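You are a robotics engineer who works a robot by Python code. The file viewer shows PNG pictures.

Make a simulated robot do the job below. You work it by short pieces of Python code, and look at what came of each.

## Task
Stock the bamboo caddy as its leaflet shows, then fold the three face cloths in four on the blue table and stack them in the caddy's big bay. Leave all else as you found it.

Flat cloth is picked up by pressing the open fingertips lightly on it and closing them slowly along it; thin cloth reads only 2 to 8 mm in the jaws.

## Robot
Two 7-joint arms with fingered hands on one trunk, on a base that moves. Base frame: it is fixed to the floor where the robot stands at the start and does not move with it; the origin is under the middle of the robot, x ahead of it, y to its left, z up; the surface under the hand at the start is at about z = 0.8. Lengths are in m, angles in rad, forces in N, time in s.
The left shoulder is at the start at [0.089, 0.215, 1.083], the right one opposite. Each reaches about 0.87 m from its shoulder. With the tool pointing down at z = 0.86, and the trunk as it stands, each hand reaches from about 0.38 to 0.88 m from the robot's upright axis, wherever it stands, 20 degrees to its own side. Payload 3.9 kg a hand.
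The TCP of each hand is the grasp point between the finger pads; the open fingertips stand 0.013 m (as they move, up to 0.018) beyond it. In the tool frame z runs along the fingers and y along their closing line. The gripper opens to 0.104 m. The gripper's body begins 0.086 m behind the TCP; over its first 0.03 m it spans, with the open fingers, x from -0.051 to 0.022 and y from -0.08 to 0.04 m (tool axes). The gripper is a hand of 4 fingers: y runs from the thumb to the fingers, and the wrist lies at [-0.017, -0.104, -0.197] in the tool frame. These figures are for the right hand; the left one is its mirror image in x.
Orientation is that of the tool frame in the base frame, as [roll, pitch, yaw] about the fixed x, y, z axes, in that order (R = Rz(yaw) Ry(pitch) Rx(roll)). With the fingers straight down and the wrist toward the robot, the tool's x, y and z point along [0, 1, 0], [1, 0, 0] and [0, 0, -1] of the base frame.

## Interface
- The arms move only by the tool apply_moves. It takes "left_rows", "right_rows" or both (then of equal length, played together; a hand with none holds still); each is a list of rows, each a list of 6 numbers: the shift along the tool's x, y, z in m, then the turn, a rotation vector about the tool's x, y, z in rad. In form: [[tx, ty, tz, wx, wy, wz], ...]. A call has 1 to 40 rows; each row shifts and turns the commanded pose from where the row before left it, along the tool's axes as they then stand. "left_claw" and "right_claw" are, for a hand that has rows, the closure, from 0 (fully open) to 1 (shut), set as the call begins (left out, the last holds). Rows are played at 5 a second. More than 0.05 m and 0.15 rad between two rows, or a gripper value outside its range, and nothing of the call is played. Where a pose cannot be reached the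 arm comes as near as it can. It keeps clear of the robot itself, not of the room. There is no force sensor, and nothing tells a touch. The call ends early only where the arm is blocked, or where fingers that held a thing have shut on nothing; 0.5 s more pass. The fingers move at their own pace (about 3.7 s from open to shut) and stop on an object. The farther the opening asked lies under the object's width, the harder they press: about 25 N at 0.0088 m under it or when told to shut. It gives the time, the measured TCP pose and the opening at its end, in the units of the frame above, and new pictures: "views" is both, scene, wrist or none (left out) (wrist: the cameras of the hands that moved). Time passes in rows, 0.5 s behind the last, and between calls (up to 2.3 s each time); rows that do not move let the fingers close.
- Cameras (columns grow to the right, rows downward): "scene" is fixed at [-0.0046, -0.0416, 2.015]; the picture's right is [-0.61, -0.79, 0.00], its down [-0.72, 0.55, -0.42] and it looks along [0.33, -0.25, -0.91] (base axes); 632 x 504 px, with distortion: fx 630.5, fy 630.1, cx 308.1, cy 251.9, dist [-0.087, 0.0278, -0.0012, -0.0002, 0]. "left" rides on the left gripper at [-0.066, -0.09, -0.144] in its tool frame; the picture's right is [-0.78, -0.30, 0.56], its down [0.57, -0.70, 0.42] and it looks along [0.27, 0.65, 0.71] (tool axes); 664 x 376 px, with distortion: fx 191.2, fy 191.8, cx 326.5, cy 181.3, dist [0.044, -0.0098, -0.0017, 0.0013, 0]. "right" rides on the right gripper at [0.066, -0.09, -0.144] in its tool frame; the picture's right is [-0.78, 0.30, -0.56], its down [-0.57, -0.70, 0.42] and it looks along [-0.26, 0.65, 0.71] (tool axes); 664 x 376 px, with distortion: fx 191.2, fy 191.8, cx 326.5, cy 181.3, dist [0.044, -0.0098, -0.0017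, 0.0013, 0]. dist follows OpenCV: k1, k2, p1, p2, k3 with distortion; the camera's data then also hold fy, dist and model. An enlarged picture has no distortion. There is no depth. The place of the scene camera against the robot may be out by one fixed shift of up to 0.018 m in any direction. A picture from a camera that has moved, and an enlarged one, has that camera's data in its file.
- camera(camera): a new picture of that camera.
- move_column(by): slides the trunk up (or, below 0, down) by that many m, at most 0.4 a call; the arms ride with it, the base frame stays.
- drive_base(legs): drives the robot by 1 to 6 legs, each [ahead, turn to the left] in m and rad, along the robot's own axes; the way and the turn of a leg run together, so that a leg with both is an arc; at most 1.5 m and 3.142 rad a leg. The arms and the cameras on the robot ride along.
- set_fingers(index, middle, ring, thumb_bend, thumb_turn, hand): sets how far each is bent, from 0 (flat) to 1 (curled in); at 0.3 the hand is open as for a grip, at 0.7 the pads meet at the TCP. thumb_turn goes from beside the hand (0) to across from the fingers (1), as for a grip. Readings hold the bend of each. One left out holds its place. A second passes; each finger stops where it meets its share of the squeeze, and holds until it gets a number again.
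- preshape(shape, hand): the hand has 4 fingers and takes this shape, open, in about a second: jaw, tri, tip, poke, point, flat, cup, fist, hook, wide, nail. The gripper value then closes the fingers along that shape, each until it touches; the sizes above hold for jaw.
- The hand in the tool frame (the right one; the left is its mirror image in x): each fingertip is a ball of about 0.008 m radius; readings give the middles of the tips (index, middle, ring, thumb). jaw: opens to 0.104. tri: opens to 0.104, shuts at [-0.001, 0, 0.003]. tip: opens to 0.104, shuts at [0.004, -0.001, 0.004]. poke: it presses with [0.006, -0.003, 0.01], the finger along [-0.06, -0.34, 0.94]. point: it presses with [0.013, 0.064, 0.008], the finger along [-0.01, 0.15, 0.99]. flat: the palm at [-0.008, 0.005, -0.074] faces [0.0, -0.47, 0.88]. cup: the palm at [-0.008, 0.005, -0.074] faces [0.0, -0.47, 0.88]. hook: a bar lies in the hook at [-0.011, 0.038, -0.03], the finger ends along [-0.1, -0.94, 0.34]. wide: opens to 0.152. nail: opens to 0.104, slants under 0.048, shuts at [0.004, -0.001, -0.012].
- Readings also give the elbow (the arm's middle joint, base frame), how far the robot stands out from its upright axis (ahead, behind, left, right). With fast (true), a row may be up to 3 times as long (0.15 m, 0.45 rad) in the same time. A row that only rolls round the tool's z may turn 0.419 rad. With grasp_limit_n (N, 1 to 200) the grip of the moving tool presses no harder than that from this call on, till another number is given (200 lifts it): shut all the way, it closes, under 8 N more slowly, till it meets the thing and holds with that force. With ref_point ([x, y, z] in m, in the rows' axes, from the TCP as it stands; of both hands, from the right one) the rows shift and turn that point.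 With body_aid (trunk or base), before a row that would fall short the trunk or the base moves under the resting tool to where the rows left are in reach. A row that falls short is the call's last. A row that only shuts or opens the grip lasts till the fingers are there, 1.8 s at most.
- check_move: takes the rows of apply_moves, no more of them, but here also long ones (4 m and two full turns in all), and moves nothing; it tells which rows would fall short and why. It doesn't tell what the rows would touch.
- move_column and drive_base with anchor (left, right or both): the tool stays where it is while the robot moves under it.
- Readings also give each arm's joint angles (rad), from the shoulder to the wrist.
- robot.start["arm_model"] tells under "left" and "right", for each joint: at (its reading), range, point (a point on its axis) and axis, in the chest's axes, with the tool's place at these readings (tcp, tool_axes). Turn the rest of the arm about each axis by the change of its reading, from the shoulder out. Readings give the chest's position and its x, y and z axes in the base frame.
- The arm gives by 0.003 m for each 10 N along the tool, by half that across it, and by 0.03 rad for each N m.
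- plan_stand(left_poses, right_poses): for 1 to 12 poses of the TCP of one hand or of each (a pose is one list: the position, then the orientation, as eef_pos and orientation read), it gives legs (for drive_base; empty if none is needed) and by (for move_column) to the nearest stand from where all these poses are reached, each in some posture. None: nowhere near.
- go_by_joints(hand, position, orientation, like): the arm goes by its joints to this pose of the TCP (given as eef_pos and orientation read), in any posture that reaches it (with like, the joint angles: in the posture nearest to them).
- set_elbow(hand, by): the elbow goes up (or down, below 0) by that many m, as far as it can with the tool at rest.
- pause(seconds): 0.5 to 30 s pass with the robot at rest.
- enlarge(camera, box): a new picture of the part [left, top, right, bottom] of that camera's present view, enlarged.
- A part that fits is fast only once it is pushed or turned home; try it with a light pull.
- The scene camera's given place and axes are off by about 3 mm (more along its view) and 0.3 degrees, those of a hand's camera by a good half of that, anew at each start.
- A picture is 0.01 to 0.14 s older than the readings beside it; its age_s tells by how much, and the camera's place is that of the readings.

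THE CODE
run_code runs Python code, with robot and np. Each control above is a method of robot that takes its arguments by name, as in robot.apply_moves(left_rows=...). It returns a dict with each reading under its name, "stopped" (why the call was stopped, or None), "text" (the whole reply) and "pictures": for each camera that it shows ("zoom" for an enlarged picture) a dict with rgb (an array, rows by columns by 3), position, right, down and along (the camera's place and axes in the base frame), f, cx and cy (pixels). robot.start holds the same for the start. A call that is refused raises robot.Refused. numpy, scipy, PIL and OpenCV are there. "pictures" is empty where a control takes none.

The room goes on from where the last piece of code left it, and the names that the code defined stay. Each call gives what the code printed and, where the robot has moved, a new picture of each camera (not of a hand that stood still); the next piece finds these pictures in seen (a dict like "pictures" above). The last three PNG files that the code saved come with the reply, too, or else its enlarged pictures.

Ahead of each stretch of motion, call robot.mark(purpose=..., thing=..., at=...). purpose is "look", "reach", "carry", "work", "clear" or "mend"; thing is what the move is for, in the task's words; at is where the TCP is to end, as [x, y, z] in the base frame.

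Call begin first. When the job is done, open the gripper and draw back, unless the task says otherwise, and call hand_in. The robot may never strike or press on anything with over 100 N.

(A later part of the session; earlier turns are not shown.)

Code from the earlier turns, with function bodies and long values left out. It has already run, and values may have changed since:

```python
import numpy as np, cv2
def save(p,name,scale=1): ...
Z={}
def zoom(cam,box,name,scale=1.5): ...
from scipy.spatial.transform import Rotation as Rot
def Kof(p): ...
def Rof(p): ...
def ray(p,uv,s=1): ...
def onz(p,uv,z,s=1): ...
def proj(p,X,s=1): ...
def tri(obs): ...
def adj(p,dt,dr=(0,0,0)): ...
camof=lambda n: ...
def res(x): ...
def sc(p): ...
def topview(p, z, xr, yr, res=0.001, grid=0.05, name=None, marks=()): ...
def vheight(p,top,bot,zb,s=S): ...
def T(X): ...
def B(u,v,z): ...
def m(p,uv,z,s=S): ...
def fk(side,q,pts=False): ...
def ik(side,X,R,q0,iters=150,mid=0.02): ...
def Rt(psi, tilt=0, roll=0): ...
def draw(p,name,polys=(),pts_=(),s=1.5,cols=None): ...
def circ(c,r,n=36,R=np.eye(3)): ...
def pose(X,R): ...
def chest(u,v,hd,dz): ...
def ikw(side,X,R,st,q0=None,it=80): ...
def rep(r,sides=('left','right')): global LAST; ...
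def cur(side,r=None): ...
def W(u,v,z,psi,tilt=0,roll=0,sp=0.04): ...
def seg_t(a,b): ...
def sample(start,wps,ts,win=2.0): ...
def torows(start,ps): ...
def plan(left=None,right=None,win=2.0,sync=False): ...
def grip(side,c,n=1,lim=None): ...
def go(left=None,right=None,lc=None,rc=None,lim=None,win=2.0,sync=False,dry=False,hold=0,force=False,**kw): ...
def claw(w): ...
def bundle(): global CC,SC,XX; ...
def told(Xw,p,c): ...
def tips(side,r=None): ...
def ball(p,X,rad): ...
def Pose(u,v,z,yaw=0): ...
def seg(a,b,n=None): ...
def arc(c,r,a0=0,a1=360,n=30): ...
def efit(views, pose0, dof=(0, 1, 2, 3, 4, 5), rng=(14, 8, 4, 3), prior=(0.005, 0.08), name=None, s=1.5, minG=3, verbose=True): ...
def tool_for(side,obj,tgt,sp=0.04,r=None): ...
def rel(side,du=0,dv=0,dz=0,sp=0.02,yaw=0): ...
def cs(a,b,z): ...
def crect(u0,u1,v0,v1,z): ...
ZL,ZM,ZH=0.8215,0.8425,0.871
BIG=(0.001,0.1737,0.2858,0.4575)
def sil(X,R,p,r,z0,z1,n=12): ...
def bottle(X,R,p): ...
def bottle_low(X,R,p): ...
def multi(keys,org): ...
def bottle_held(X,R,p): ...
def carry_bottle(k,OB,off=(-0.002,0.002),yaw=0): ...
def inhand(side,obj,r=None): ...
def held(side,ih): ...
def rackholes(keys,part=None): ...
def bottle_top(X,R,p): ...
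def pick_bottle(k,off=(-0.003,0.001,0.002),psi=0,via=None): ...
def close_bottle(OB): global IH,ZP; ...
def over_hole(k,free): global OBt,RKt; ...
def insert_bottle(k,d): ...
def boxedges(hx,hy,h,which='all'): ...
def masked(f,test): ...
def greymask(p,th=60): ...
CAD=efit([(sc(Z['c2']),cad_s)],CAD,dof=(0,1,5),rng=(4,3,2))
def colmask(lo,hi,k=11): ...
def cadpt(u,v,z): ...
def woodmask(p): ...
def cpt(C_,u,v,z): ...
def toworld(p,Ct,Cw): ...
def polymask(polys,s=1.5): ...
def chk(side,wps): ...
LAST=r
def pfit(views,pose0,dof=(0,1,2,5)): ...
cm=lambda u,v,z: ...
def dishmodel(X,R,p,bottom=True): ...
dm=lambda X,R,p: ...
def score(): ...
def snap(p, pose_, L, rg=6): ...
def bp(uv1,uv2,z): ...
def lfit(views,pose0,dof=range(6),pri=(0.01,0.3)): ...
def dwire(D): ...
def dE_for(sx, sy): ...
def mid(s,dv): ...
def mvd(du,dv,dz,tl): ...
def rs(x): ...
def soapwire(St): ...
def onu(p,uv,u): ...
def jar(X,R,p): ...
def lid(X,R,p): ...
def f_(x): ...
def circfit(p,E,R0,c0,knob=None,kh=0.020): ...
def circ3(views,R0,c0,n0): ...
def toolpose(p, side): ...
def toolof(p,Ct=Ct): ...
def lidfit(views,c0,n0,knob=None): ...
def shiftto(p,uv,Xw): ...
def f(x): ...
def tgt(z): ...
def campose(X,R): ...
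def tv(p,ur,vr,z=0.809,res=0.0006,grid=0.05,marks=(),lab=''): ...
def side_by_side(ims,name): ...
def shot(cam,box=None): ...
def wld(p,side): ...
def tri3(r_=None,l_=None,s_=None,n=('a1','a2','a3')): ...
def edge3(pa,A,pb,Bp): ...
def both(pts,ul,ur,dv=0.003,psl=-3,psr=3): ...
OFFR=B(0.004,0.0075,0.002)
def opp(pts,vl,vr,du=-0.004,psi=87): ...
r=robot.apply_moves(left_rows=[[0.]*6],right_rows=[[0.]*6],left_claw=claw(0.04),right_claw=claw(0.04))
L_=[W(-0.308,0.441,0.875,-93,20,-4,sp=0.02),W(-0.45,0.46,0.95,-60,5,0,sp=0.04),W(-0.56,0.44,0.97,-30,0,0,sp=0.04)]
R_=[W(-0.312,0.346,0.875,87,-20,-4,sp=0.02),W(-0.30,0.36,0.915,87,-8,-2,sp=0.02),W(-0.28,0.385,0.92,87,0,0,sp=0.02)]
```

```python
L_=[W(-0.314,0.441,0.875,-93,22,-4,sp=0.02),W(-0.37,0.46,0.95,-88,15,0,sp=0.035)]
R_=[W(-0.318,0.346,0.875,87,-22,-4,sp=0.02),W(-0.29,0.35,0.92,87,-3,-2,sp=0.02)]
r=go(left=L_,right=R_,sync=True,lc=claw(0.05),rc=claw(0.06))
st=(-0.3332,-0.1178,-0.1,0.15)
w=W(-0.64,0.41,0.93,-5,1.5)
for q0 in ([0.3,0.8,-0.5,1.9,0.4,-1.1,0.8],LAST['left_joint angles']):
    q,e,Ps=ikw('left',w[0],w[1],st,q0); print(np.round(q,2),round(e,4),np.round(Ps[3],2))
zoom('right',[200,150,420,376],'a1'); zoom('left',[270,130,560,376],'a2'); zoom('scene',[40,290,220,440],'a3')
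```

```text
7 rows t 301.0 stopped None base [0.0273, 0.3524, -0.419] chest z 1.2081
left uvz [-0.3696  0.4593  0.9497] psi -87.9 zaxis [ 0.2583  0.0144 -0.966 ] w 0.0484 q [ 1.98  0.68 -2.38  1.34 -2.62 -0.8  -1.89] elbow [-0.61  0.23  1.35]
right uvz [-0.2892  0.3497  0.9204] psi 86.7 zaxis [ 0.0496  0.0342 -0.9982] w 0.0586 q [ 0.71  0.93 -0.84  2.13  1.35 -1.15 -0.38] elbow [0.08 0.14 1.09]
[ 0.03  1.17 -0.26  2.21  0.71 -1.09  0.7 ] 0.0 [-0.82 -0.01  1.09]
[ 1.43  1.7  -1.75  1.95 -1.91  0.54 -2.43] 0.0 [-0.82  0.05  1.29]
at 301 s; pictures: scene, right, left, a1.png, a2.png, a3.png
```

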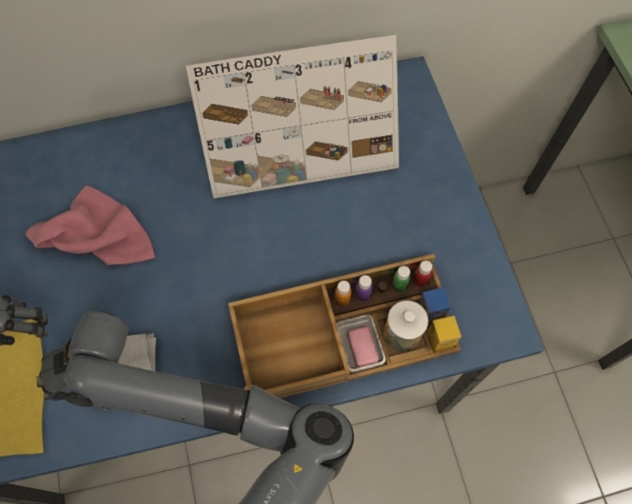

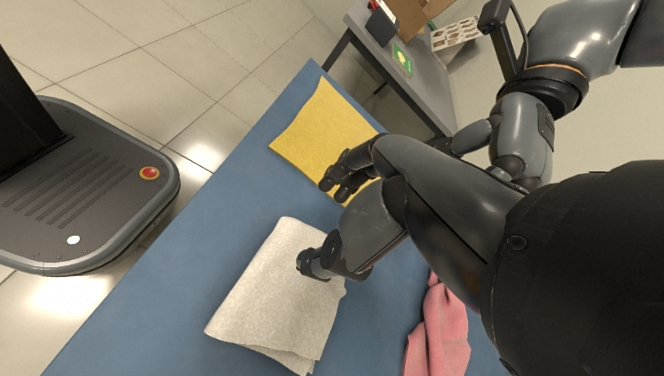

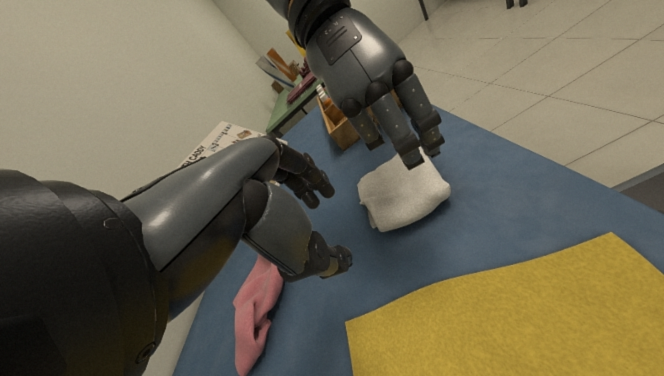

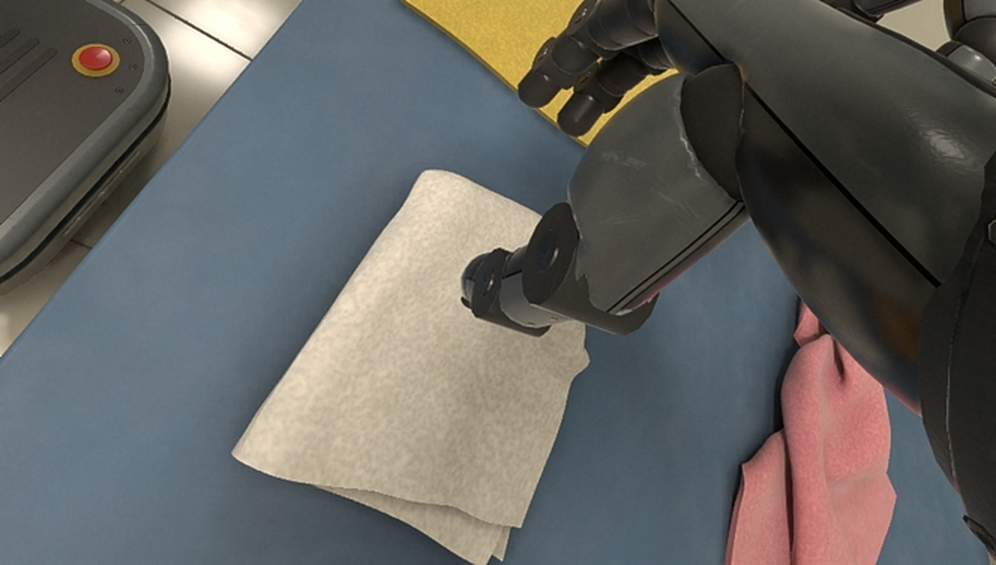

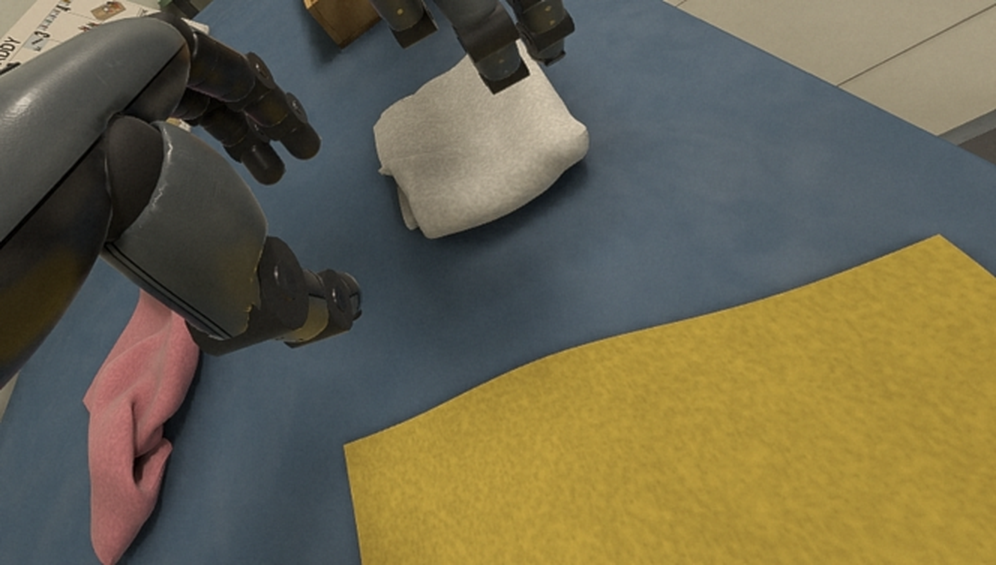

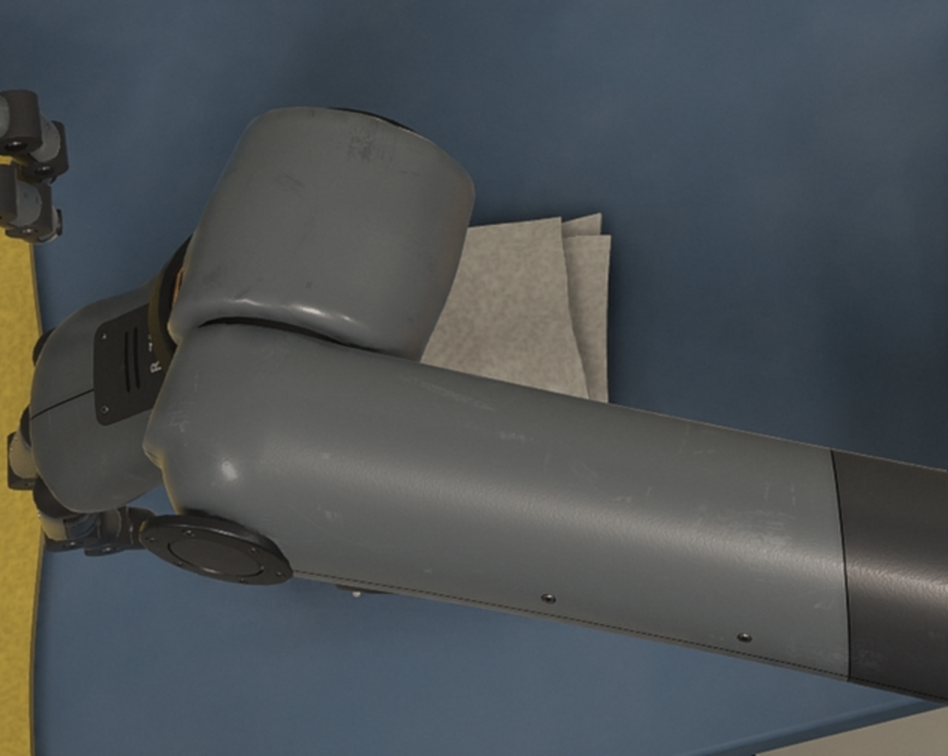

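```python
tri3((428,172),(586,128)); tri3((588,360),(380,171)); tri3((522,527),None,(561,217)); tri3((503,561),None,(601,213))
pr_,pl_=wld(Z['a1'],'right'),wld(Z['a2'],'left')
print('near right',m(pr_,(233,455),0.82),'crease foot',[m(pl_,q,0.815) for q in((432,237),(500,218),(560,180),(587,155))])
I1=tv(pr_,(-0.36,-0.12),(0.29,0.51),z=0.825,res=0.0005,lab='right z.825')[0]; I2=tv(pl_,(-0.36,-0.12),(0.29,0.51),z=0.825,res=0.0005,lab='left')[0]
side_by_side([I1,I2],'a3.png')
w=W(-0.63,0.41,0.95,-5,1.5)
robot.mark(purpose='reach',thing='yellow face cloth',at=[float(a) for a in w[0]])
r=robot.go_by_joints(hand='left',position=[float(a) for a in w[0]],orientation=[float(a) for a in Rot.from_matrix(w[1]).as_euler('xyz')],like=[0.1,1.1,-0.35,2.2,0.7,-1.1,0.75]); rep(r)
```

```text
[-0.3041  0.3442  0.8343] [0.0003, 0.0003]
[-0.2552  0.4628  0.8425] [0.0004, 0.0004]
[-0.182   0.4617  0.8188] [0.0015, 0.0015]
[-0.1679  0.4633  0.8083] [0.0013, 0.0013]
near right [-0.178   0.3281  0.82  ] crease foot [array([-0.304 ,  0.4544,  0.815 ]), array([-0.3154,  0.4111,  0.815 ]), array([-0.3121,  0.3706,  0.815 ]), array([-0.3061,  0.3503,  0.815 ])]
t 306.1 stopped None base [0.0273, 0.3524, -0.419] chest z 1.2065
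left uvz [-0.6304  0.4095  0.95  ] psi -4.8 zaxis [-0.0018  0.0268 -0.9996] w 0.0484 q [ 0.09  1.18 -0.26  2.24  0.73 -1.16  0.72] elbow [-0.82 -0.    1.09]
right uvz [-0.2894  0.35    0.9201] psi 86.7 zaxis [ 0.0525  0.0341 -0.998 ] w 0.0586 q [ 0.72  0.93 -0.84  2.13  1.35 -1.16 -0.38] elbow [0.08 0.14 1.09]
at 306 s; pictures: scene, left, a3.png
```

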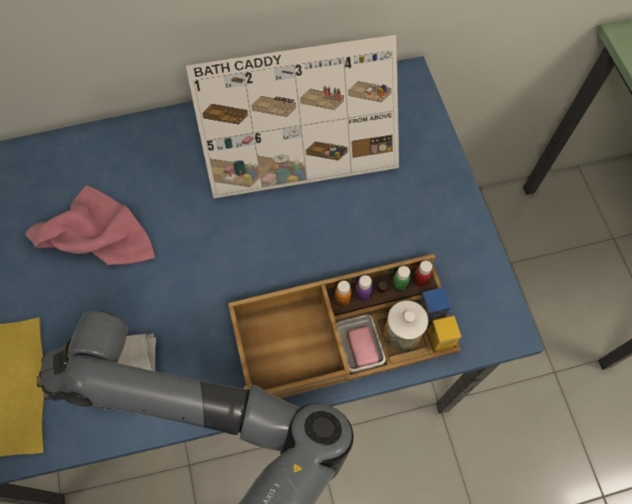

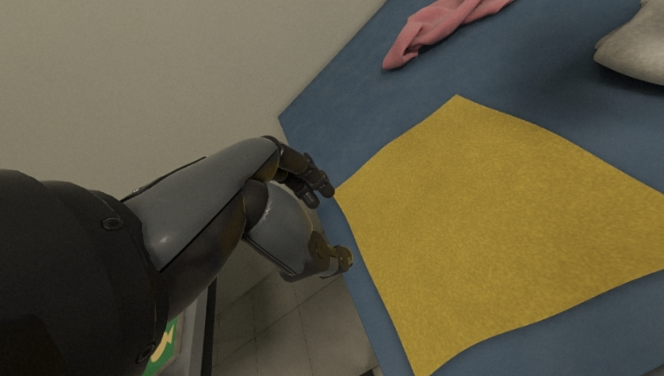

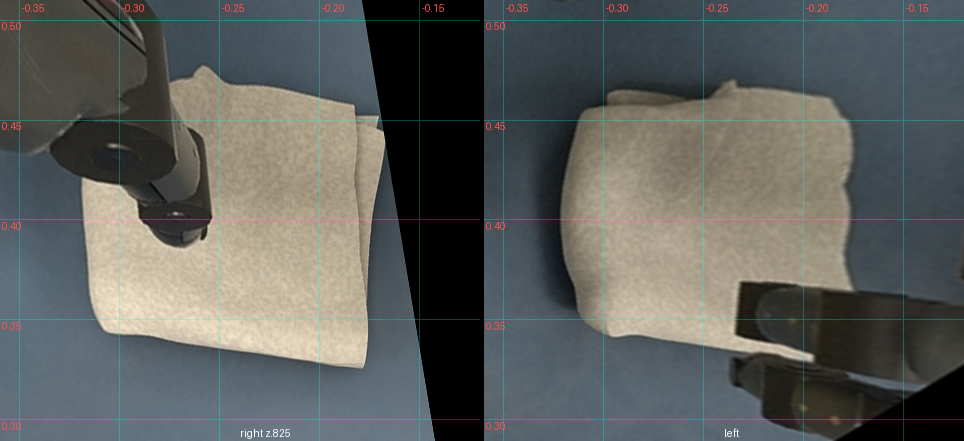

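```python
robot.mark(purpose='reach',thing='white face cloth',at=[float(a) for a in B(-0.296,0.3905,0.818)])
r=go(right=[W(-0.298,0.388,0.865,89,-7,sp=0.025),W(-0.297,0.3905,0.835,89,-7,sp=0.018),W(-0.296,0.3905,0.8185,89,-7,sp=0.008)],rc=claw(0.06))
zoom('left',[540,0,664,110],'a2')
r=go(right=[W(-0.296,0.3905,0.819,89,-7,sp=0.0002),W(-0.296,0.3905,0.823,89,0,sp=0.0006)],rc=1.0,win=1.0,hold=1)
print(r['right_fingertips'])
zoom('right',[220,150,420,350],'a1'); zoom('left',[540,0,664,110],'a3')
```

```text
9 rows t 308.3 stopped None base [0.0273, 0.3524, -0.419] chest z 1.2066
right uvz [-0.2968  0.3904  0.8191] psi 89.0 zaxis [ 0.1273 -0.0002 -0.9919] w 0.0614 q [ 0.75  0.73 -0.99  1.77  1.29 -1.12 -0.56] elbow [0.04 0.16 1.06]
13 rows t 313.4 stopped None base [0.0273, 0.3524, -0.419] chest z 1.2065
right uvz [-0.2957  0.3906  0.824 ] psi 89.1 zaxis [ 0.0016 -0.     -1.    ] w 0.0 q [ 0.69  0.76 -0.92  1.79  1.39 -1.05 -0.67] elbow [0.05 0.15 1.06]
[[0.0066, 0.0029, 0.0037], [-0.0105, 0.0025, 0.0055], [-0.0301, -0.0045, -0.0646], [-0.0006, -0.021, 0.0031]]
at 313 s; pictures: scene, right, a2.png, a1.png, a3.png
```

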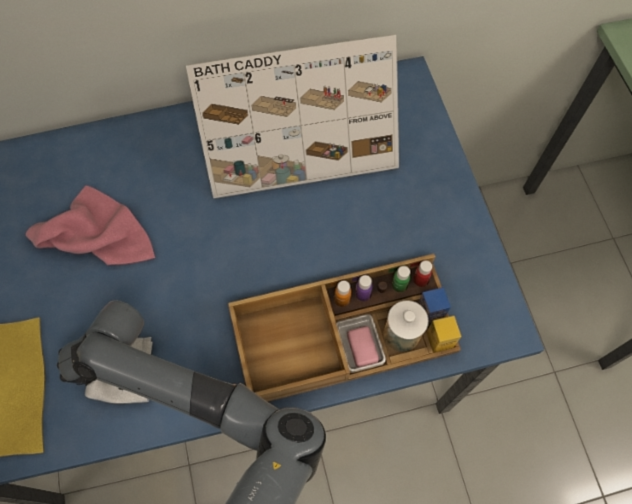

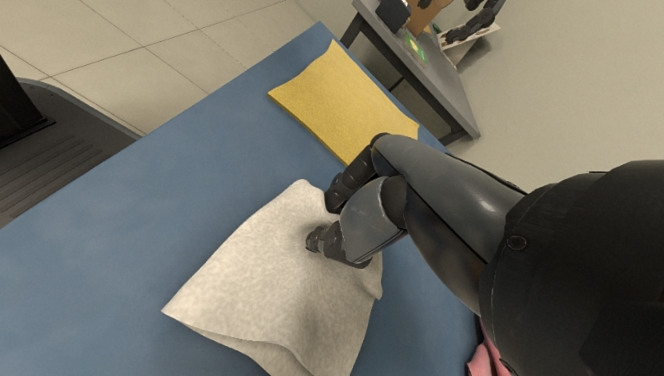

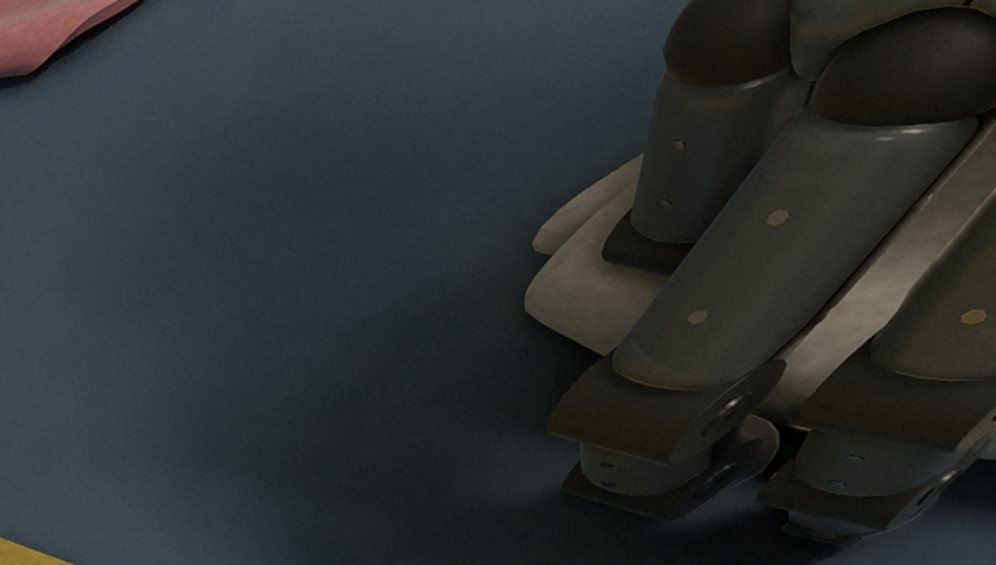

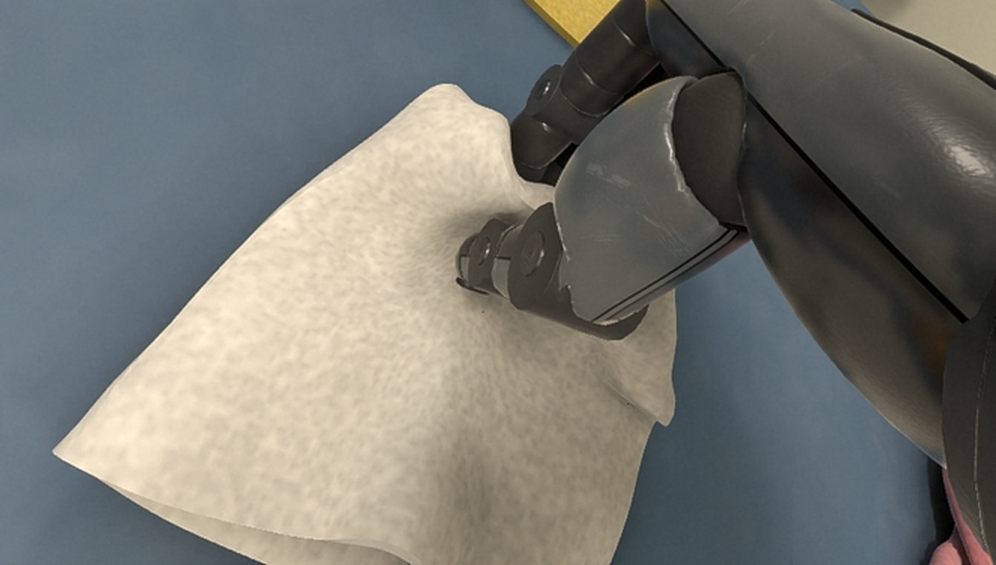

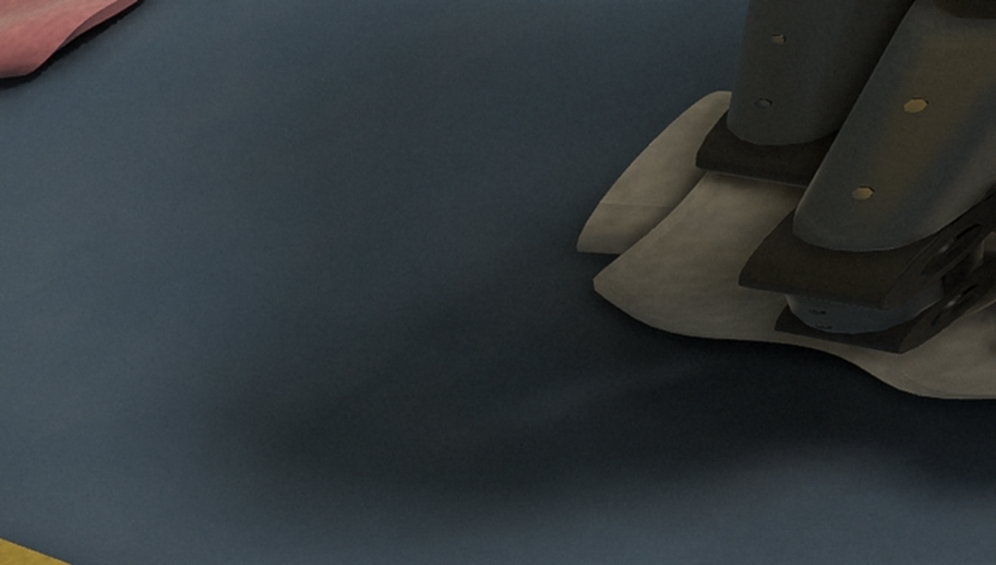

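```python
robot.mark(purpose='carry',thing='white face cloth',at=[float(a) for a in B(-0.20,0.375,0.93)])
r=go(right=[W(-0.292,0.390,0.85,89,0,sp=0.014),W(-0.25,0.383,0.905,89,0,sp=0.022),W(-0.20,0.375,0.935,89,0,sp=0.022)])
print(r['right_fingertips'])
zoom('right',[200,130,440,376],'a1'); zoom('scene',[60,280,240,430],'a3')
```

```text
10 rows t 315.9 stopped None base [0.0273, 0.3524, -0.419] chest z 1.2059
right uvz [-0.1988  0.3756  0.9331] psi 89.1 zaxis [-0.0036  0.0001 -1.    ] w 0.0 q [ 0.65  1.1  -0.66  2.02  1.68 -1.19 -0.71] elbow [0.12 0.11 1.12]
[[0.0066, 0.0029, 0.0037], [-0.0105, 0.0025, 0.0055], [-0.0301, -0.0045, -0.0646], [-0.0006, -0.021, 0.0031]]
at 316 s; pictures: scene, right, a1.png, a3.png
```

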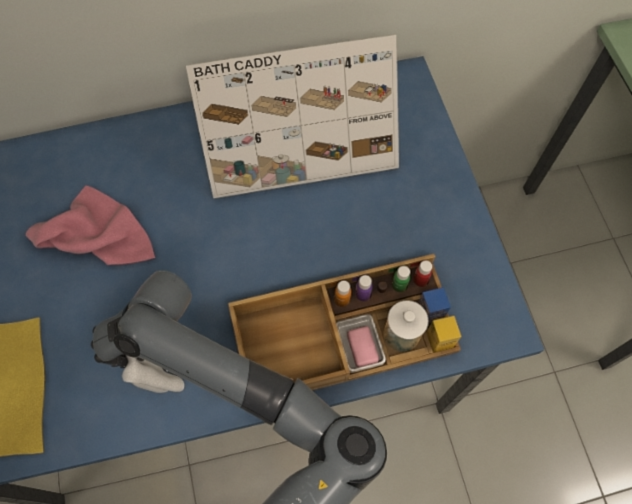

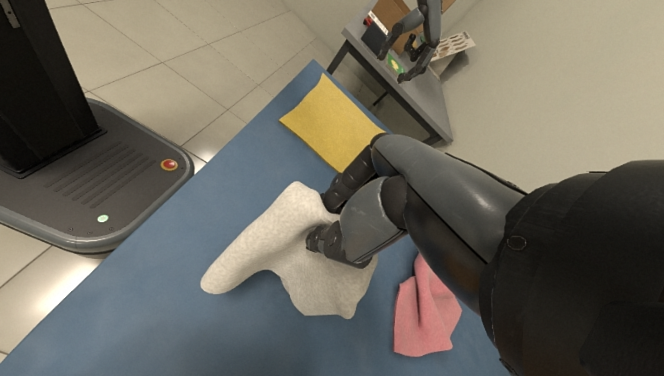

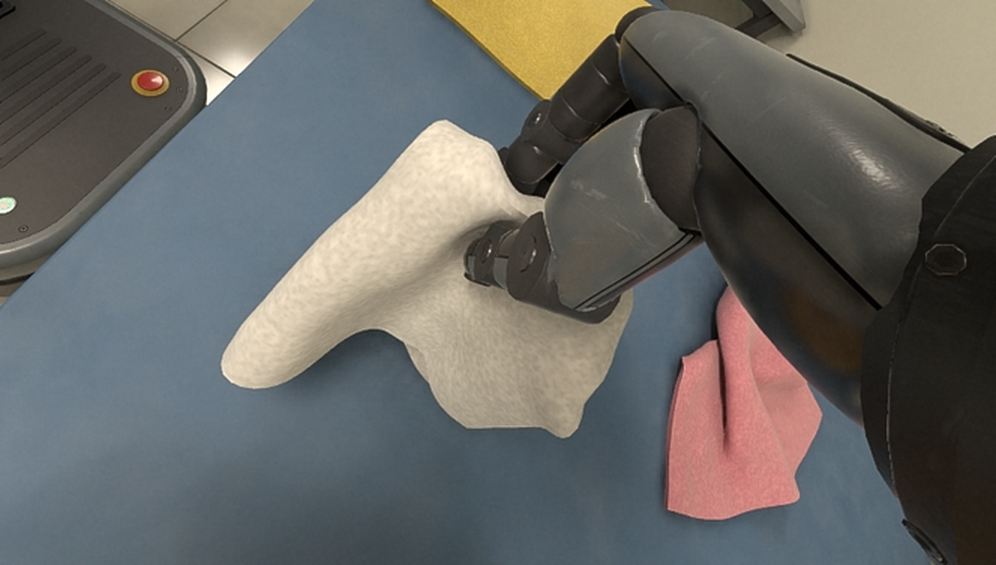

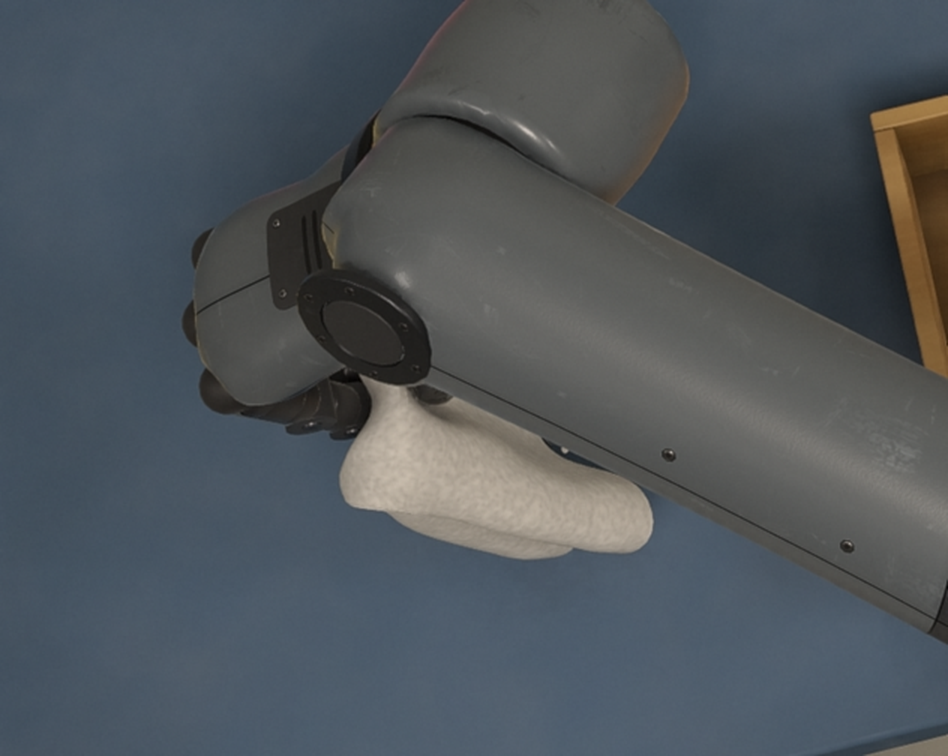

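```python
a=tri3((235,375),None,(643,527)); b=tri3((440,127),None,(350,500))
ps_=sc(Z['a3']); pr_=wld(Z['a1'],'right')
for z in(0.82,0.835,0.85): print(z,'lower tube end',m(ps_,(560,548),z),'far corner',m(pr_,(467,426),z),'mid edge',m(pr_,(400,340),z))
print('TCP world',T(cur('right')[0]+OFFR))
print([T(cadpt(a,b,ZH)) for a in BIG[:2] for b in BIG[2:]])
```

```text
[-0.1191  0.3334  0.8514] [0.0022, 0.0022]
[-0.2044  0.3416  0.9424] [0.0002, 0.0002]
0.82 lower tube end [-0.1578  0.3402  0.82  ] far corner [-0.1378  0.456   0.82  ] mid edge [-0.1606  0.4013  0.82  ]
0.835 lower tube end [-0.1552  0.3362  0.835 ] far corner [-0.1359  0.4479  0.835 ] mid edge [-0.1574  0.3963  0.835 ]
0.85 lower tube end [-0.1525  0.3323  0.85  ] far corner [-0.134   0.4397  0.85  ] mid edge [-0.1542  0.3914  0.85  ]
TCP world [-0.1948  0.3831  0.9351]
[array([0.0026, 0.2868, 0.871 ]), array([0.0004, 0.4584, 0.871 ]), array([0.1752, 0.289 , 0.871 ]), array([0.1731, 0.4606, 0.871 ])]
at 316 s; pictures: none, as the robot has not moved
```

```python
robot.mark(purpose='carry',thing='white face cloth',at=[float(a) for a in B(0.052,0.365,0.85)])
r=go(right=[W(-0.11,0.368,0.992,90,0,sp=0.035),W(0.01,0.365,0.997,90,0,sp=0.035),W(0.075,0.365,0.975,90,0,sp=0.025),W(0.078,0.365,0.93,90,0,sp=0.018)],win=2.5)
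print(r['right_fingertips'])
zoom('right',[100,130,440,376],'a1'); zoom('scene',[200,270,380,420],'a3')
```

```text
15 rows t 319.8 stopped None base [0.0273, 0.3524, -0.419] chest z 1.2068
right uvz [0.0784 0.3649 0.928 ] psi 89.9 zaxis [-0.0036 -0.003  -1.    ] w 0.0 q [ 0.36  1.4  -0.36  1.59  2.08 -1.46 -1.43] elbow [0.17 0.03 1.17]
[[0.0066, 0.0029, 0.0037], [-0.0105, 0.0025, 0.0055], [-0.0301, -0.0045, -0.0646], [-0.0006, -0.021, 0.0031]]
at 320 s; pictures: scene, right, a1.png, a3.png
```

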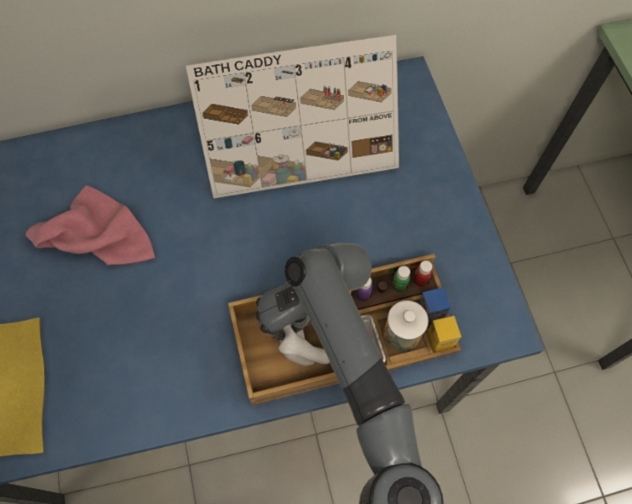

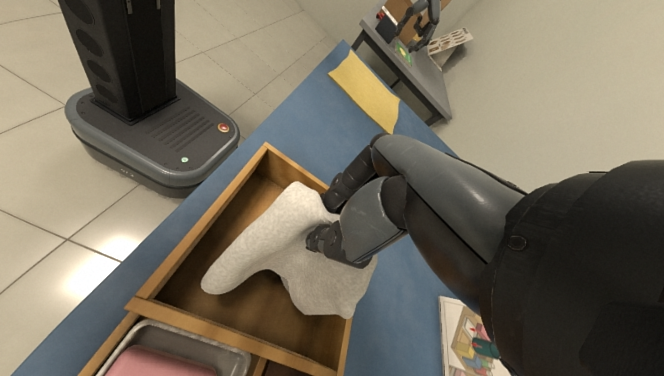

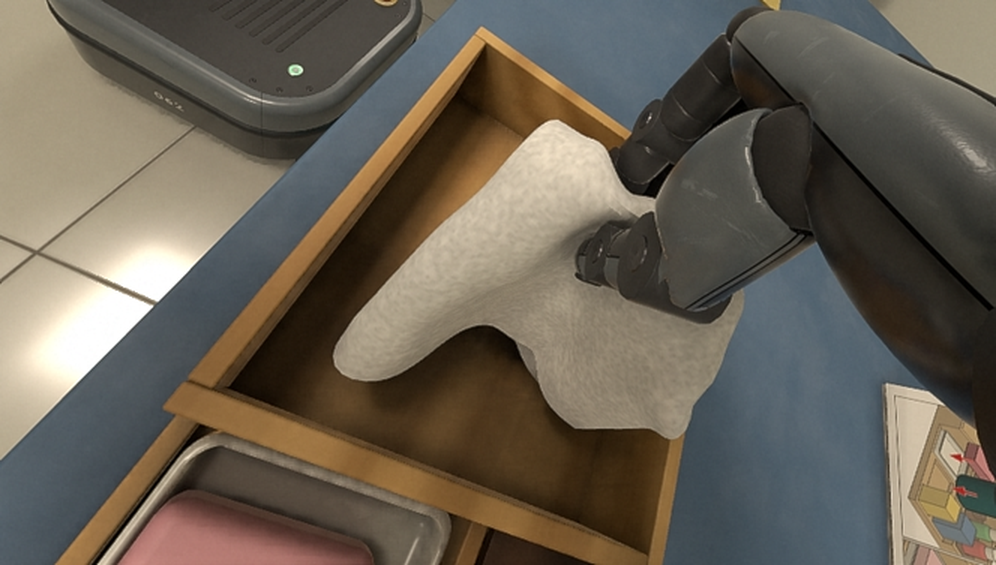

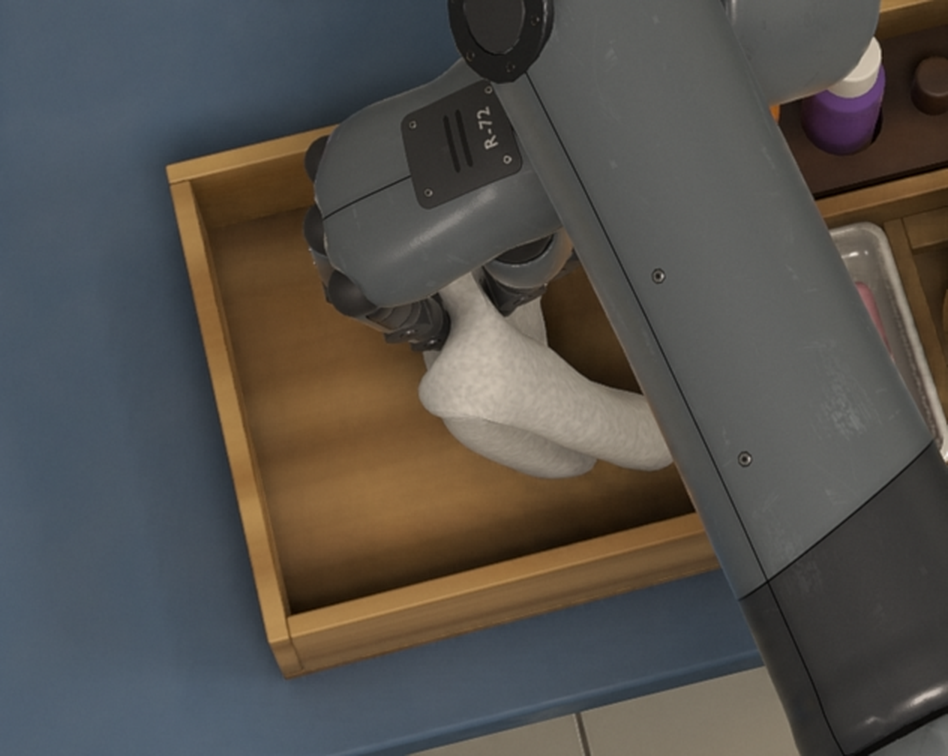

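```python
r=go(right=[W(0.060,0.365,0.905,90,0,sp=0.014),W(0.047,0.365,0.88,90,0,sp=0.014),W(0.049,0.365,0.846,90,3,sp=0.012)])
print(r['right_fingertips'])
zoom('right',[100,100,440,376],'a1'); zoom('scene',[200,270,380,420],'a3')
```

```text
9 rows t 322.3 stopped None base [0.0273, 0.3524, -0.419] chest z 1.2068
right uvz [0.0483 0.3644 0.8472] psi 89.9 zaxis [-0.0476  0.0051 -0.9989] w 0.0 q [ 0.32  1.26 -0.43  1.55  1.98 -1.35 -1.49] elbow [0.16 0.04 1.12]
[[0.0066, 0.0029, 0.0037], [-0.0117, 0.0034, 0.0047], [-0.0301, -0.0045, -0.0646], [-0.0012, -0.0196, 0.0034]]
at 322 s; pictures: scene, right, a1.png, a3.png
```

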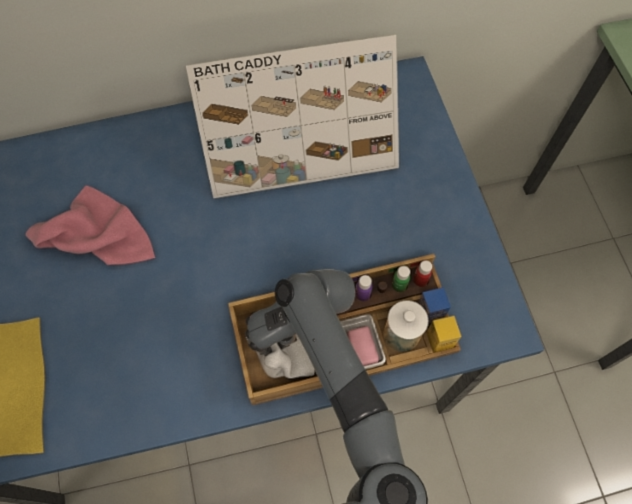

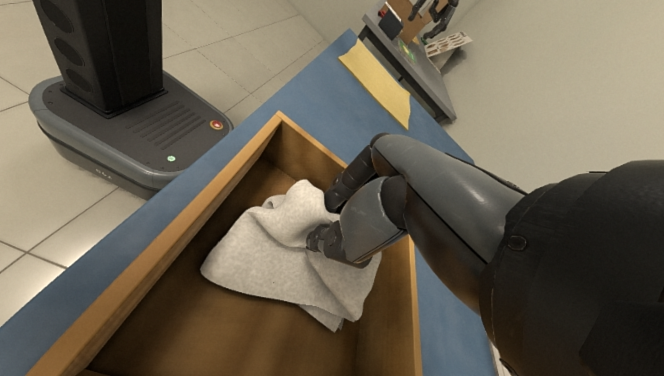

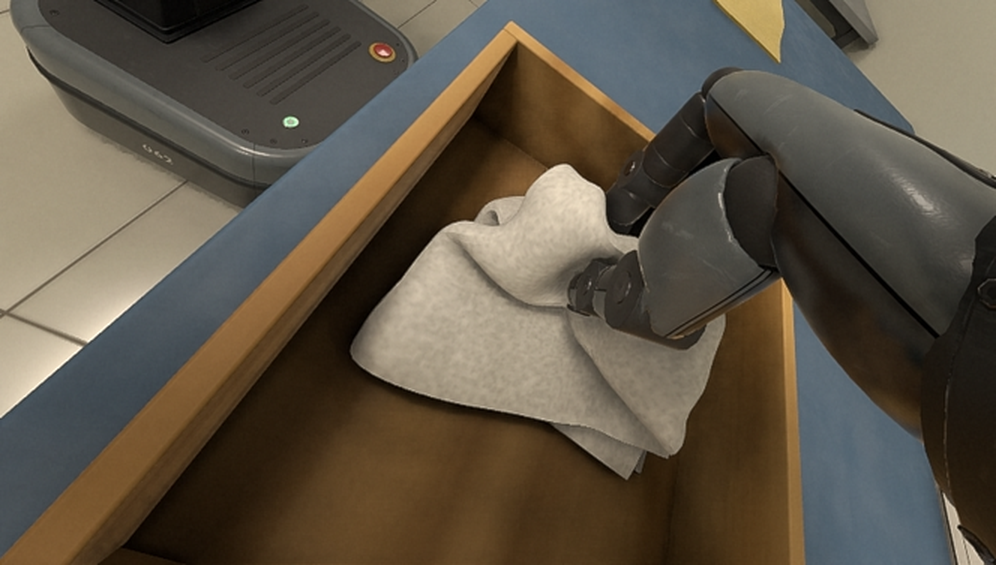

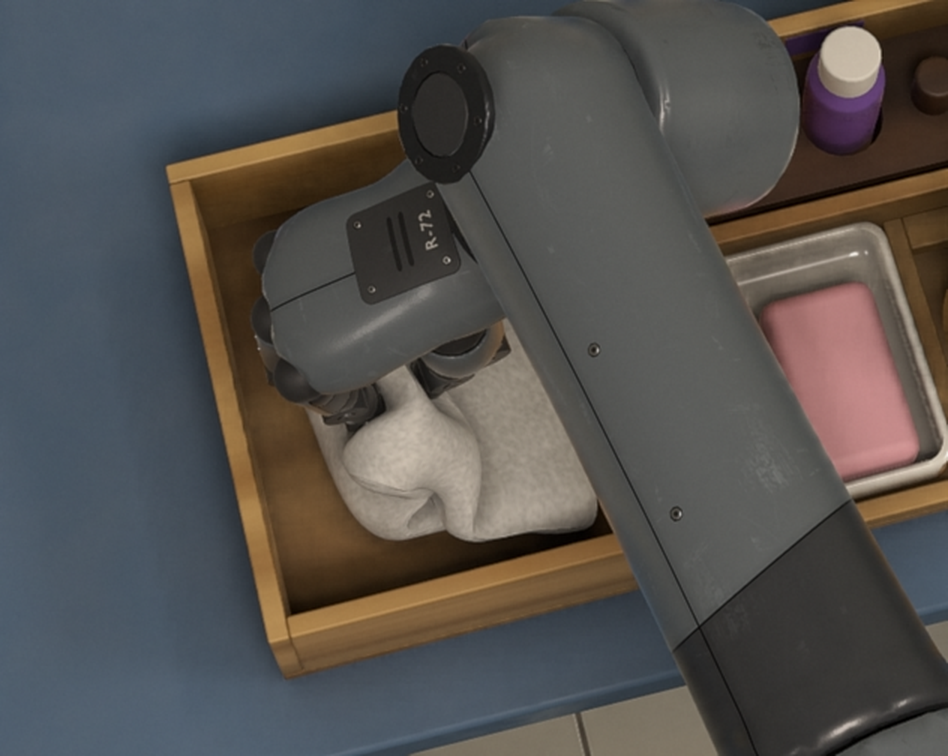

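```python
C4=pfit([(Z['a1'],[((516,41),cm(BIG[0],BIG[2],ZH)),((474,114),cm(BIG[0],BIG[2],0.813))])],CAD,dof=(0,1,2))
pr_=wld(Z['a1'],'right')
print([m(pr_,q,z) for q,z in(((352,352),0.822),((450,402),0.822),((550,422),0.82),((628,479),0.815),((670,457),0.83))])
print(T(cur('right')[0]+OFFR))
```

```text
pfit [ 0.2846  0.3692 -0.004 ] [0.   0.   0.73] res [ 1.1  0.7 -1.3 -0.8]
[array([0.1234, 0.3094, 0.822 ]), array([0.1243, 0.3467, 0.822 ]), array([0.1159, 0.3874, 0.82  ]), array([0.1211, 0.4338, 0.815 ]), array([0.1099, 0.4421, 0.83  ])]
[0.0523 0.3719 0.8492]
at 322 s; pictures: none, as the robot has not moved
```

```python
robot.mark(purpose='mend',thing='white face cloth',at=[float(a) for a in B(0.052,0.365,0.852)])
r=go(right=[W(0.06,0.365,0.90,90,0,sp=0.02),W(0.085,0.366,0.938,90,0,sp=0.02),W(0.122,0.366,0.938,90,0,sp=0.016),W(0.122,0.366,0.926,90,0,sp=0.01)])
zoom('right',[100,130,440,376],'a1'); zoom('scene',[200,270,380,420],'a3')
```

```text
11 rows t 324.8 stopped None base [0.0273, 0.3524, -0.419] chest z 1.2069
right uvz [0.1224 0.3676 0.9247] psi 90.1 zaxis [-0.0036 -0.003  -1.    ] w 0.0 q [ 0.39  1.37 -0.35  1.43  2.05 -1.55 -1.53] elbow [0.16 0.04 1.16]
at 325 s; pictures: scene, right, a1.png, a3.png
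```

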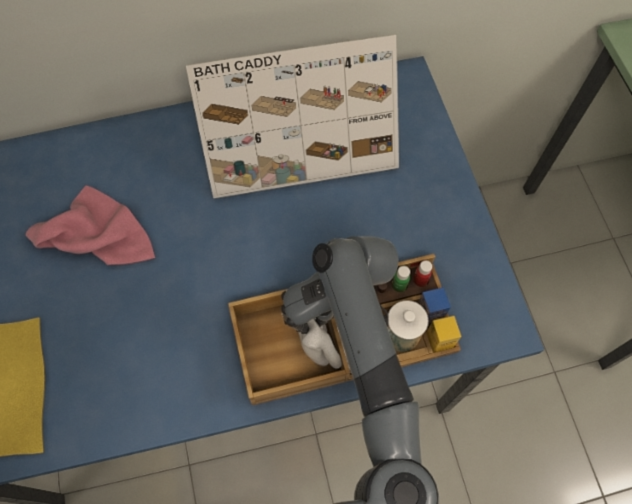

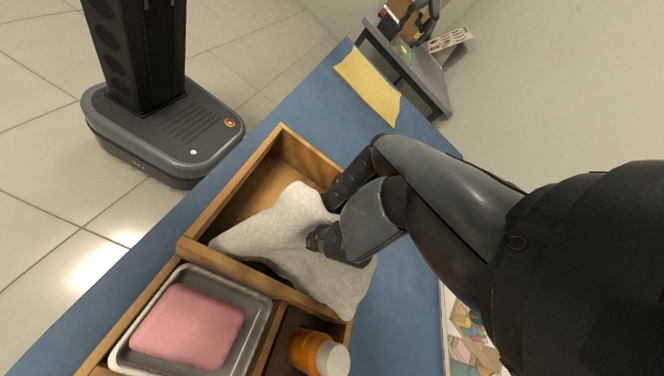

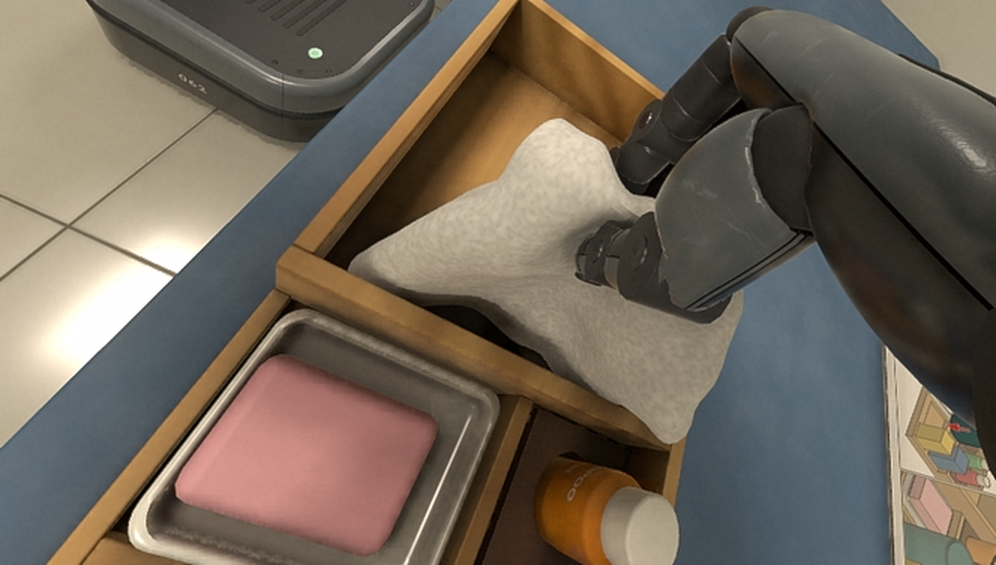

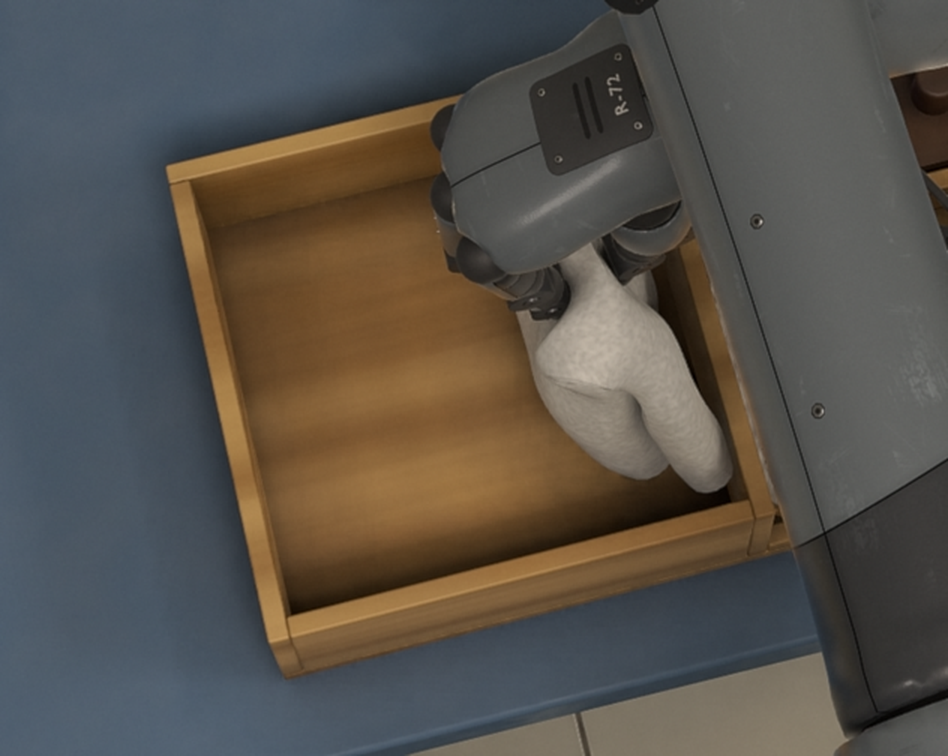

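```python
r=go(right=[W(0.140,0.367,0.925,90,-18,sp=0.01),W(0.136,0.367,0.914,90,-20,sp=0.008),W(0.106,0.367,0.900,90,-18,sp=0.012),W(0.078,0.367,0.878,90,-10,sp=0.012),W(0.060,0.367,0.856,90,0,sp=0.012),W(0.053,0.367,0.843,90,6,sp=0.01)],win=1.5)
zoom('right',[100,100,440,376],'a1'); zoom('scene',[200,270,380,420],'a3')
```

```text
15 rows t 328.3 stopped None base [0.0273, 0.3524, -0.419] chest z 1.2064
right uvz [0.0531 0.3665 0.8438] psi 90.2 zaxis [-0.1034  0.0016 -0.9946] w 0.0 q [ 0.34  1.23 -0.42  1.47  2.02 -1.4  -1.55] elbow [0.15 0.04 1.12]
at 328 s; pictures: scene, right, a1.png, a3.png
```

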